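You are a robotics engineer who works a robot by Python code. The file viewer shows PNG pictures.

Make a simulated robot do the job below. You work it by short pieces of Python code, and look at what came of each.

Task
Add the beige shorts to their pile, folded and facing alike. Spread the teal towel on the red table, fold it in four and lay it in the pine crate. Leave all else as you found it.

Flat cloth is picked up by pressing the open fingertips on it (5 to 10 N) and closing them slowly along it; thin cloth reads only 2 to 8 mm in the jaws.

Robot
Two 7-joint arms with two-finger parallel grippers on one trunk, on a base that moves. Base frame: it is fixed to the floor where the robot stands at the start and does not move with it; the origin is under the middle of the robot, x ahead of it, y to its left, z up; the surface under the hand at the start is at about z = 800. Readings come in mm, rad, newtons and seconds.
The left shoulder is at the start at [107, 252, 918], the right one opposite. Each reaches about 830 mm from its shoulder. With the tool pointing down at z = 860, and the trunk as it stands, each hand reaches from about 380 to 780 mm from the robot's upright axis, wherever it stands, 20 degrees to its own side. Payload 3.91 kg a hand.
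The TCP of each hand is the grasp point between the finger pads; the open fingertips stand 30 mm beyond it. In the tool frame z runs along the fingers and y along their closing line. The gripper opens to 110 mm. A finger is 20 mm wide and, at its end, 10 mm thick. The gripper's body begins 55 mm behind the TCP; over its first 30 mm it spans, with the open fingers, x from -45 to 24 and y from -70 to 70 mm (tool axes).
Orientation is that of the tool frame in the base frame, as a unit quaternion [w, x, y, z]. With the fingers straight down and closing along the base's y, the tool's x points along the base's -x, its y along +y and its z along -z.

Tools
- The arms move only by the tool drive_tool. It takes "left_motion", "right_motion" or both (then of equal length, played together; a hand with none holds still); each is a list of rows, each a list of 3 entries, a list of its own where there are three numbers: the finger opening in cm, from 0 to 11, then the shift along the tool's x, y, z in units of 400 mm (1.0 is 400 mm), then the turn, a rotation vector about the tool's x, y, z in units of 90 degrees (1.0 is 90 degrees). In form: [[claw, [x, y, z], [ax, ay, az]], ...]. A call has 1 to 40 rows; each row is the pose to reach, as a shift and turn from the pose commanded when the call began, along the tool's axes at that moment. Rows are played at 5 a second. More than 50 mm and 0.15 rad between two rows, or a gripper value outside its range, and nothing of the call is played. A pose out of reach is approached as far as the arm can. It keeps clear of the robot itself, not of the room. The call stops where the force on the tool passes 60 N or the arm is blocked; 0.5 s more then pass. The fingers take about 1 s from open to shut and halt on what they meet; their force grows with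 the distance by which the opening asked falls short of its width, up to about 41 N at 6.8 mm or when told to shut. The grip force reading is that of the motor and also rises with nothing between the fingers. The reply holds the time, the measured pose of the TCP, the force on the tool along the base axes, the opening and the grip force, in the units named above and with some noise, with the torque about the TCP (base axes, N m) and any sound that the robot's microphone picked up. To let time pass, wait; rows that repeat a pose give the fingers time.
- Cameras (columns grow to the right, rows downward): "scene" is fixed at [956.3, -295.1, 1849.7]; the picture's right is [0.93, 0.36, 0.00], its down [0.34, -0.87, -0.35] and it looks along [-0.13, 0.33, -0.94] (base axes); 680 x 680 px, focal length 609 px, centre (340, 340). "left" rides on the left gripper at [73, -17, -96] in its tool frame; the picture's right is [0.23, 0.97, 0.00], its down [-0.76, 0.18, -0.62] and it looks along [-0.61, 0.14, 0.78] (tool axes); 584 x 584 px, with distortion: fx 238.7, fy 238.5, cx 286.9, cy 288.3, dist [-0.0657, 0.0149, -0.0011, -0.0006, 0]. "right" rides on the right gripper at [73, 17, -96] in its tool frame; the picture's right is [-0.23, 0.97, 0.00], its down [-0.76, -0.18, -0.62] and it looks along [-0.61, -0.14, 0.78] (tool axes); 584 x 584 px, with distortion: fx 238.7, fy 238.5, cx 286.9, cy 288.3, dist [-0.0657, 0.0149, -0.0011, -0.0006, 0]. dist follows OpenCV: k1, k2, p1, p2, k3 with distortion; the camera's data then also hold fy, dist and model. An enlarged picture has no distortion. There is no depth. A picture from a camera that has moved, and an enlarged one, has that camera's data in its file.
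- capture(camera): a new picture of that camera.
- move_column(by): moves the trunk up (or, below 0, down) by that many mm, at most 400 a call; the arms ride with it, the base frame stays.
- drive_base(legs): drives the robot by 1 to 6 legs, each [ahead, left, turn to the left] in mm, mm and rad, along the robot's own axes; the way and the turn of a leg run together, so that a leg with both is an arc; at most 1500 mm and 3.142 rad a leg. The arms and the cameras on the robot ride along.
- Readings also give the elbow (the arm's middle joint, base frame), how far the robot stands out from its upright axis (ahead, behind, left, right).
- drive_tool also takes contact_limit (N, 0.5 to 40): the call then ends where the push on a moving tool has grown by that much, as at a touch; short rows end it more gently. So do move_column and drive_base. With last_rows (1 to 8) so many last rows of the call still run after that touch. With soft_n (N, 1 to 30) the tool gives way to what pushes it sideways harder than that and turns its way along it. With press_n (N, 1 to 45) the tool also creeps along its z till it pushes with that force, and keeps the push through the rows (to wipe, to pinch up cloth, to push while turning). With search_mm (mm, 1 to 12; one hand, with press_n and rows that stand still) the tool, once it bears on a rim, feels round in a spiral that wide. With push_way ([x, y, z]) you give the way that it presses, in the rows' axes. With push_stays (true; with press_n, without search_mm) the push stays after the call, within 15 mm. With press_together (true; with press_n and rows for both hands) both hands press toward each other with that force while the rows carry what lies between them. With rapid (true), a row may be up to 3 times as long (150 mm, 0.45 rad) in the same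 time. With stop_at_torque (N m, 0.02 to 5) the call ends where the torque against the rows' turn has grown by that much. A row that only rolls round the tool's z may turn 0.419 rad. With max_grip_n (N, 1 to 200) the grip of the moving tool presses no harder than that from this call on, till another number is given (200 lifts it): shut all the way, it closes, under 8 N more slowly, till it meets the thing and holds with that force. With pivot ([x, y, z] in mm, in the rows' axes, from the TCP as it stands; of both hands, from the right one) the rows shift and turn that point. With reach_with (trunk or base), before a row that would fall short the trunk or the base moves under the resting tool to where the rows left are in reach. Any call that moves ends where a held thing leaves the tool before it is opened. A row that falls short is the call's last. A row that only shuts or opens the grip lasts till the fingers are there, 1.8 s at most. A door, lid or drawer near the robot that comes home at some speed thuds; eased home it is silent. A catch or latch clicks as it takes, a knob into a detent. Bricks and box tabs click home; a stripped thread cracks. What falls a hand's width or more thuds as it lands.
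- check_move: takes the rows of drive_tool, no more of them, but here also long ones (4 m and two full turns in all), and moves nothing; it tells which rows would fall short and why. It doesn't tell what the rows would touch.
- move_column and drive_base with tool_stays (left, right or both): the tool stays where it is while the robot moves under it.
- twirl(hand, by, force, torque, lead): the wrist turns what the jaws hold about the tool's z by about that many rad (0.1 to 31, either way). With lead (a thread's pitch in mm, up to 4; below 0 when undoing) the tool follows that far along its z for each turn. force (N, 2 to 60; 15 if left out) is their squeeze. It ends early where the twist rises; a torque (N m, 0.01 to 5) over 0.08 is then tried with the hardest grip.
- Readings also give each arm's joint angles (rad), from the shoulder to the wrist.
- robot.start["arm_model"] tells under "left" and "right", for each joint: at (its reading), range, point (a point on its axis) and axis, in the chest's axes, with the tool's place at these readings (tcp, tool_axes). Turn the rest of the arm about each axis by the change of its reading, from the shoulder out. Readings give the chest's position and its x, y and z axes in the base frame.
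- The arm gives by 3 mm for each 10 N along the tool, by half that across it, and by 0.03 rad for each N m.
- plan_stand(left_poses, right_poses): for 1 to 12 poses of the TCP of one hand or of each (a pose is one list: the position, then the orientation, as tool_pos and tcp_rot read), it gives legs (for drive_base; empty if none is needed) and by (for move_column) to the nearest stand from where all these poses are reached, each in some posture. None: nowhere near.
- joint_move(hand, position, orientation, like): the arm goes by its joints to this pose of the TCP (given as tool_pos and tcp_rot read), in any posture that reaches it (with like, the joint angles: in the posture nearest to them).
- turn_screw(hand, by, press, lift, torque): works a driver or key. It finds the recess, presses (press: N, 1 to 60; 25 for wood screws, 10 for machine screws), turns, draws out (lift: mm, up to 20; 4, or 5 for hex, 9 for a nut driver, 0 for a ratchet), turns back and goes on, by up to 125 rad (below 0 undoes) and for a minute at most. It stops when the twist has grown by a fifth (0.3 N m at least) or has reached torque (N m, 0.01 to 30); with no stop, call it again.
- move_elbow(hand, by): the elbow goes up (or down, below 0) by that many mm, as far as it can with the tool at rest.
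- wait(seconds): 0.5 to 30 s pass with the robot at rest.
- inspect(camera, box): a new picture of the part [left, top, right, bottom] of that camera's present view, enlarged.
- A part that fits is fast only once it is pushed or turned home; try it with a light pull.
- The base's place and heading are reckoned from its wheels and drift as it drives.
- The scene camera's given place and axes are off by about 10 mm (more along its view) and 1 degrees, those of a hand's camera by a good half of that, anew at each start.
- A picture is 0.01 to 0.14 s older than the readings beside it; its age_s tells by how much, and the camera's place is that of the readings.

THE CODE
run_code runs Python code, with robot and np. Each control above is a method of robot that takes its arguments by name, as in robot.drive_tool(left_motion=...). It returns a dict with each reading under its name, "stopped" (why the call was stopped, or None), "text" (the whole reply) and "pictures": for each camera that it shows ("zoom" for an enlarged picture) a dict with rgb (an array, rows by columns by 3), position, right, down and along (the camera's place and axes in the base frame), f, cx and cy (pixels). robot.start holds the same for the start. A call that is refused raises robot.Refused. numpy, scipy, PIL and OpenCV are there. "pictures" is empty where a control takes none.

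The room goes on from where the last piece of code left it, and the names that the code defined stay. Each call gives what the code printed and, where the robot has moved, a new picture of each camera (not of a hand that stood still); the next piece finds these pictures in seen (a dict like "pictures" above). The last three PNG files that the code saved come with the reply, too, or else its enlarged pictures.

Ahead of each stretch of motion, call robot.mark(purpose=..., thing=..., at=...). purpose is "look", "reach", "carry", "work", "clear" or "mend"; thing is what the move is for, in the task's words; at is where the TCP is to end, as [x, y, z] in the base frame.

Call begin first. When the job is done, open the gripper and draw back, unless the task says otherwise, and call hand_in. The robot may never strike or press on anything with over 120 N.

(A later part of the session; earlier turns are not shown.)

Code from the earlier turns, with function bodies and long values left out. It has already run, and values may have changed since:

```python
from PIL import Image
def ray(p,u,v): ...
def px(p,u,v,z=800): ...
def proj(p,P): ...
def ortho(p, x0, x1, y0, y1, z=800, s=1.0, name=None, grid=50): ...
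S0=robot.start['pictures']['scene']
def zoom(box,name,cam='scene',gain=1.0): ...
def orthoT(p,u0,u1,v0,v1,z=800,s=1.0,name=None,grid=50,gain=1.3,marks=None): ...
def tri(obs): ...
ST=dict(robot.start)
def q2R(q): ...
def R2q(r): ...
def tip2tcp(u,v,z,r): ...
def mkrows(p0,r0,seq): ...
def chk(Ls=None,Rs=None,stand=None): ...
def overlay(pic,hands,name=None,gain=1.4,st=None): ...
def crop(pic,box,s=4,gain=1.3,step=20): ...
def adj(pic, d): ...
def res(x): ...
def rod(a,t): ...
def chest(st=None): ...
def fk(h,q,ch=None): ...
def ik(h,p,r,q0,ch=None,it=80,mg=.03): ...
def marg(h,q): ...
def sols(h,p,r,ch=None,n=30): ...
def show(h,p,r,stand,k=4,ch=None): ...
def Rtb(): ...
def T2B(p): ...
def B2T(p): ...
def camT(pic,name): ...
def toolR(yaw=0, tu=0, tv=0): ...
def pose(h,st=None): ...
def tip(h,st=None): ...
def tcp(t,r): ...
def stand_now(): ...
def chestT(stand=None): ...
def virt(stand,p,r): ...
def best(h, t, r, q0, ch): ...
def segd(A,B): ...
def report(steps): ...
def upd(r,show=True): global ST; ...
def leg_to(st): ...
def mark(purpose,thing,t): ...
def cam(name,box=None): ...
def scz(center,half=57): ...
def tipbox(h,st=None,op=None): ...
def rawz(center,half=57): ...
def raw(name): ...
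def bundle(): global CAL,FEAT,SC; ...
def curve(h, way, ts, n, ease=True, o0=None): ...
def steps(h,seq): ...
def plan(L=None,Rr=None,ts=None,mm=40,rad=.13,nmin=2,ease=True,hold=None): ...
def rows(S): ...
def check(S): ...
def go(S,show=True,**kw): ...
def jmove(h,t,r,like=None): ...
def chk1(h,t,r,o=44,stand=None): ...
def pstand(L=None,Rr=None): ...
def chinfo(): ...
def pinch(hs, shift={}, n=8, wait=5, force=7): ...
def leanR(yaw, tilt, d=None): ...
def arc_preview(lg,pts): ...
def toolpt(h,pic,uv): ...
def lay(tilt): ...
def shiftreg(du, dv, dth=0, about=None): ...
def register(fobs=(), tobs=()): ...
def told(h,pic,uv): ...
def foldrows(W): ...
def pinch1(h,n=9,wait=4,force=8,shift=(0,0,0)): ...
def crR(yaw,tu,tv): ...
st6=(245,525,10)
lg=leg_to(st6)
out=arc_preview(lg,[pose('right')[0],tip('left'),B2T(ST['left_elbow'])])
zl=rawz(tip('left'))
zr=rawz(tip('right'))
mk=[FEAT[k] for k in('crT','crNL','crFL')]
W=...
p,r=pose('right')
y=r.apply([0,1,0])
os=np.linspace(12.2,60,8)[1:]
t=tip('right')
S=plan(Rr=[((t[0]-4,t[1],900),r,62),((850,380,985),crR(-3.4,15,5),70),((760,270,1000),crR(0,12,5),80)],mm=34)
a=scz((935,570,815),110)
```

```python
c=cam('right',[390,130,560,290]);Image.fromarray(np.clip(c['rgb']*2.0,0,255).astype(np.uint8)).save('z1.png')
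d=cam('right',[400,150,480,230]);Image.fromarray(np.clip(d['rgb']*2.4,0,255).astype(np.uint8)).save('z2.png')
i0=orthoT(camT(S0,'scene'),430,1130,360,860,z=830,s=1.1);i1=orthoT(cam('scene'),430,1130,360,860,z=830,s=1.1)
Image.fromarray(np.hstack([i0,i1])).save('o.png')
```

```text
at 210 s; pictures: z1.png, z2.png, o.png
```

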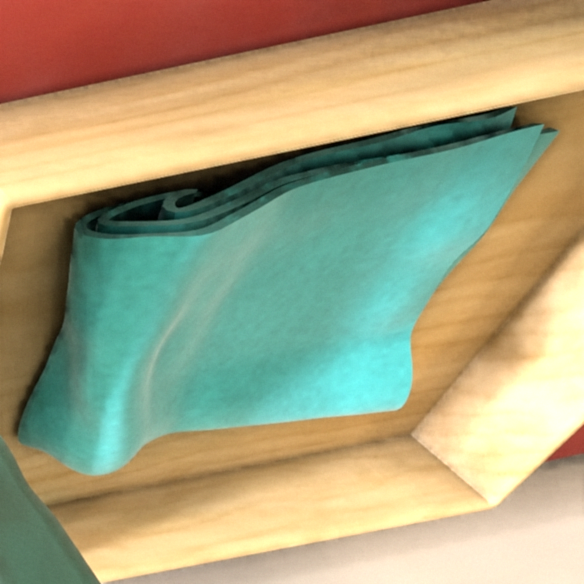

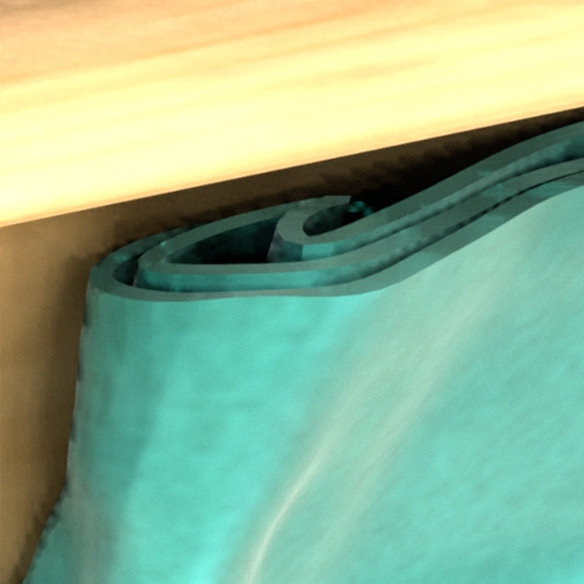

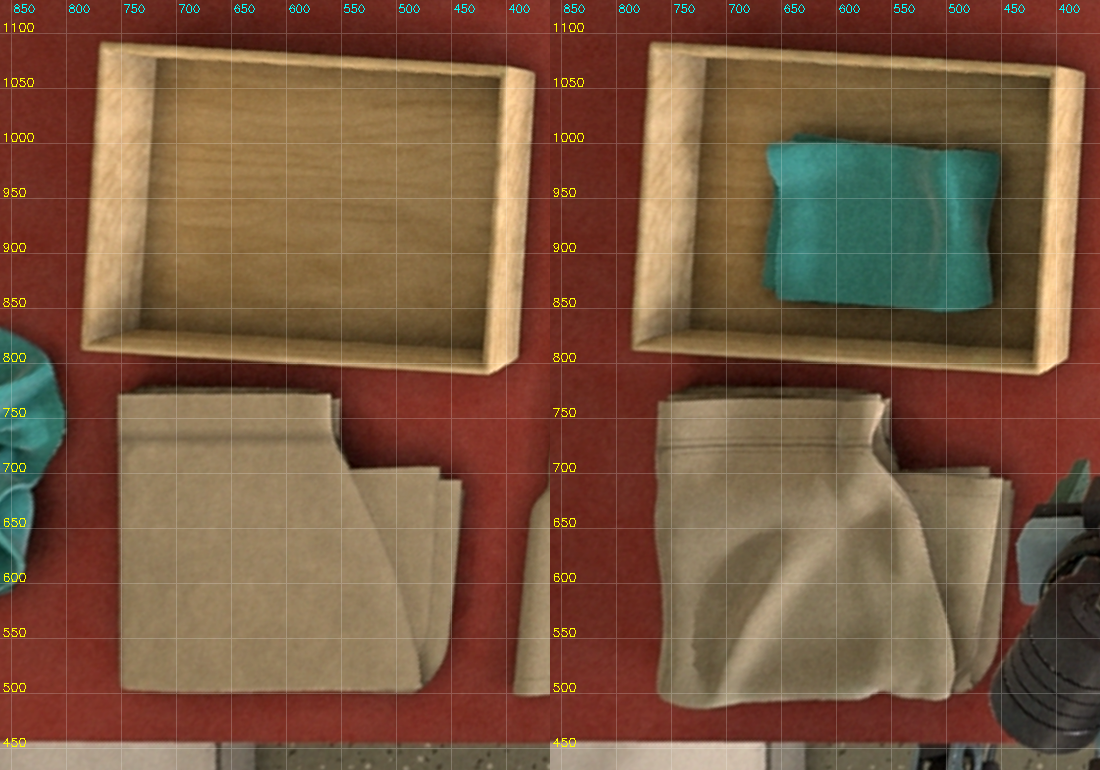

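```python
d0=np.array([6,-5,0.])
def sh(p): q=dict(p);q['position']=p['position']-d0;return q
c2=sh(c)
for nm,s,r_ in [('top near corner',(325,163),(543,124)),('3rd near corner',(352,157),(557,130)),('open end, far',(526,288),(405,406)),('fold, far',(313,534),(19,440)),('hump, far',(358,483),(100,473)),('fold, near',(127,386),(76,232)),('hump, near',(160,328),(200,236))]:
    P=tri([(a,*s),(c2,*r_)]);print(nm,P.round(),(proj(a,P)-s).round(1))
print('lower near corner',px(c2,516,108,812).round(),'floor corner',tri([(a,366,54),(sh(cam('right')),584,128)]).round())
print(ST['left_opening'],ST['right_opening'])
```

```text
top near corner [859. 658. 823.] [ 0.  -0.2]
3rd near corner [869. 676. 816.] [-0.   0.1]
open end, far [999. 655. 845.] [ 1.1 -6.4]
fold, far [992. 462. 810.] [ 0.5 -0.8]
hump, far [994. 491. 846.] [ 1.7 -3.7]
fold, near [855. 463. 821.] [ 0.  -0.1]
hump, near [851. 494. 851.] [ 1.4 -4.6]
lower near corner [856. 654. 812.] floor corner [840. 742. 794.]
56.5 80.0
at 210 s; pictures: none, as the robot has not moved
```

```python
S=plan(L=[((895,915,1035),pose('left')[1],110)],Rr=[((735,240,1035),pose('right')[1],110)],mm=22,nmin=5)
if 'every row' in check(S):
    mark('clear','teal towel',S['right'][-1][0]);go(S)
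orthoT(cam('scene'),400,1160,-100,1100,z=825,s=1.0,name='o.png');
```

```text
check: 5 rows; every row is in reach
t=211.4 stopped=None stand=[245.2 525.3  10.2]
 left: tip=[ 894.8  914.7 1035. ] open=109.9 grip=0.1 F=[-0.2 -0.4 -0.4] elbow=[ 530.  997. 1128.] q=[ 2.38  0.6  -1.41  1.18  1.4  -1.55  0.58]
 right: tip=[ 735.2  240.  1034.8] open=109.9 grip=0.1 F=[ 0.4  0.  -0.1] elbow=[ 519.   -0. 1118.] q=[ 2.71  1.3  -1.57  2.06  1.84 -1.79  0.98]
 | left joints allow a turn about the tool's z of: [3.491, -2.443] | right joints allow a turn about the tool's z of: [1.92, -4.014]
at 211 s; pictures: scene, right, left, o.png
```

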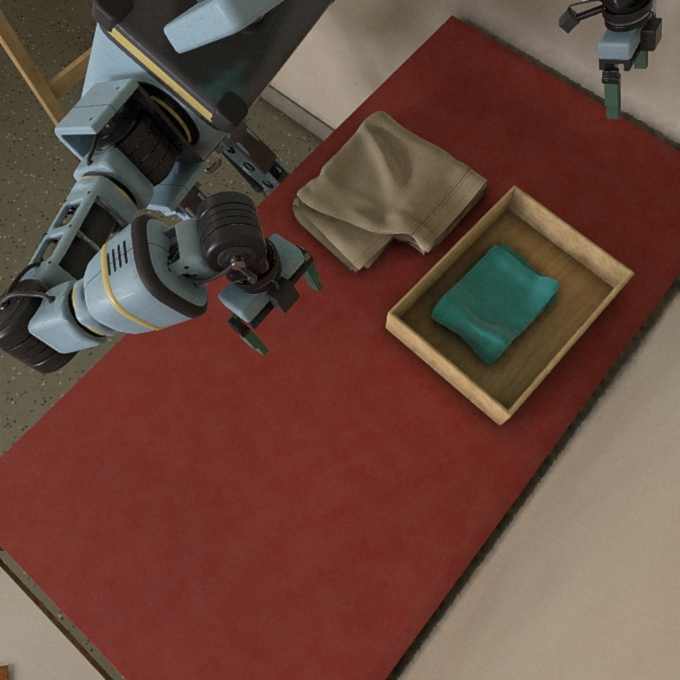

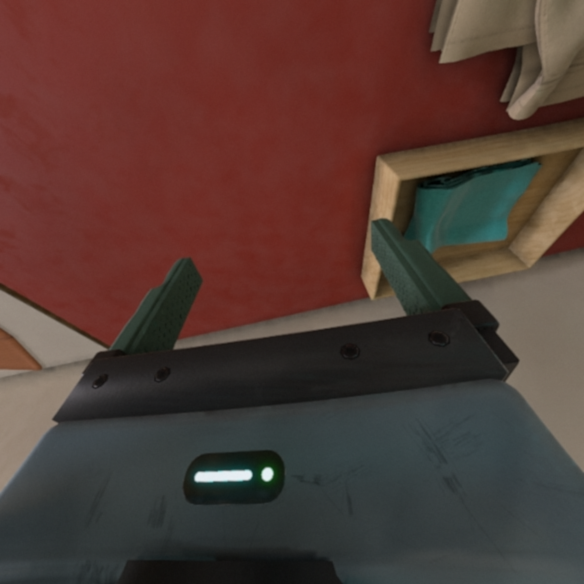

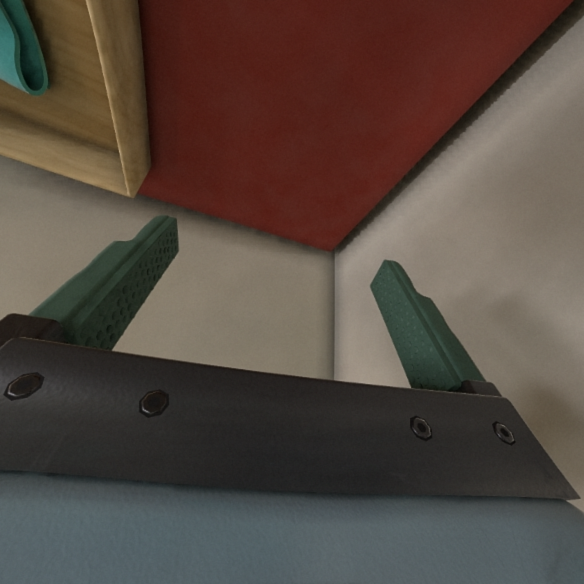

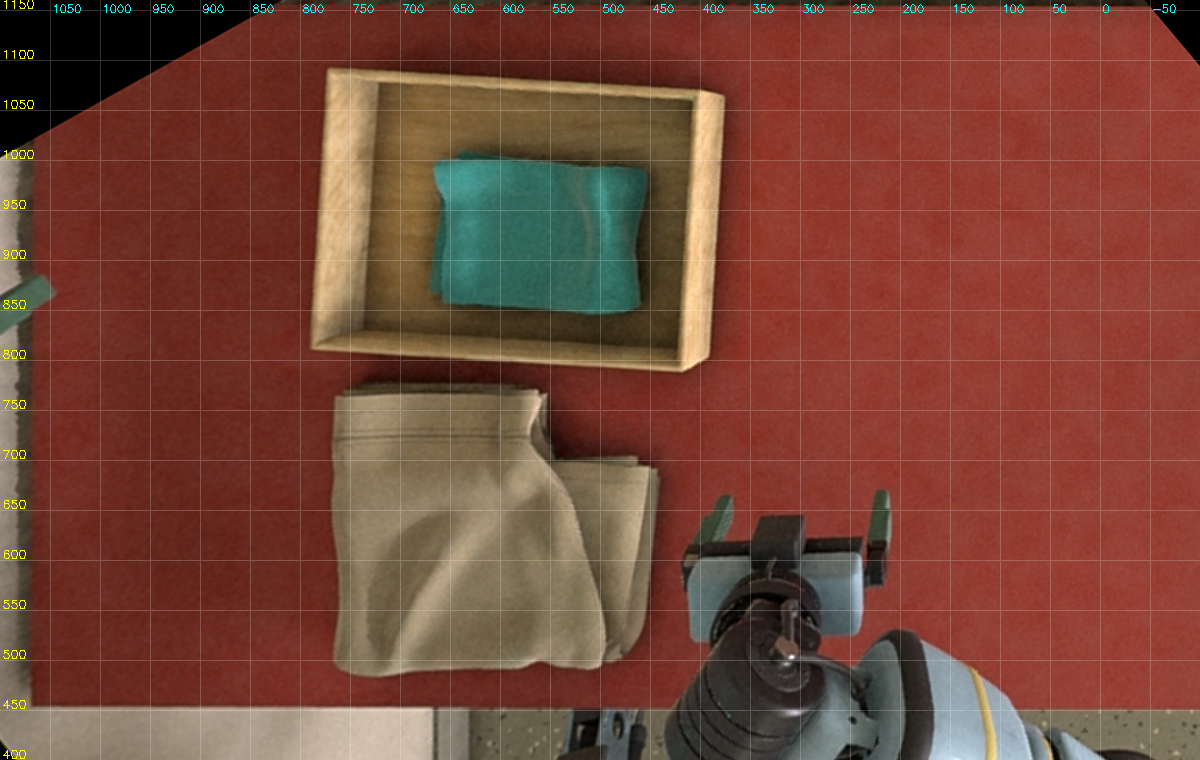

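Request:
hand_in()

```text
Handed in.
```

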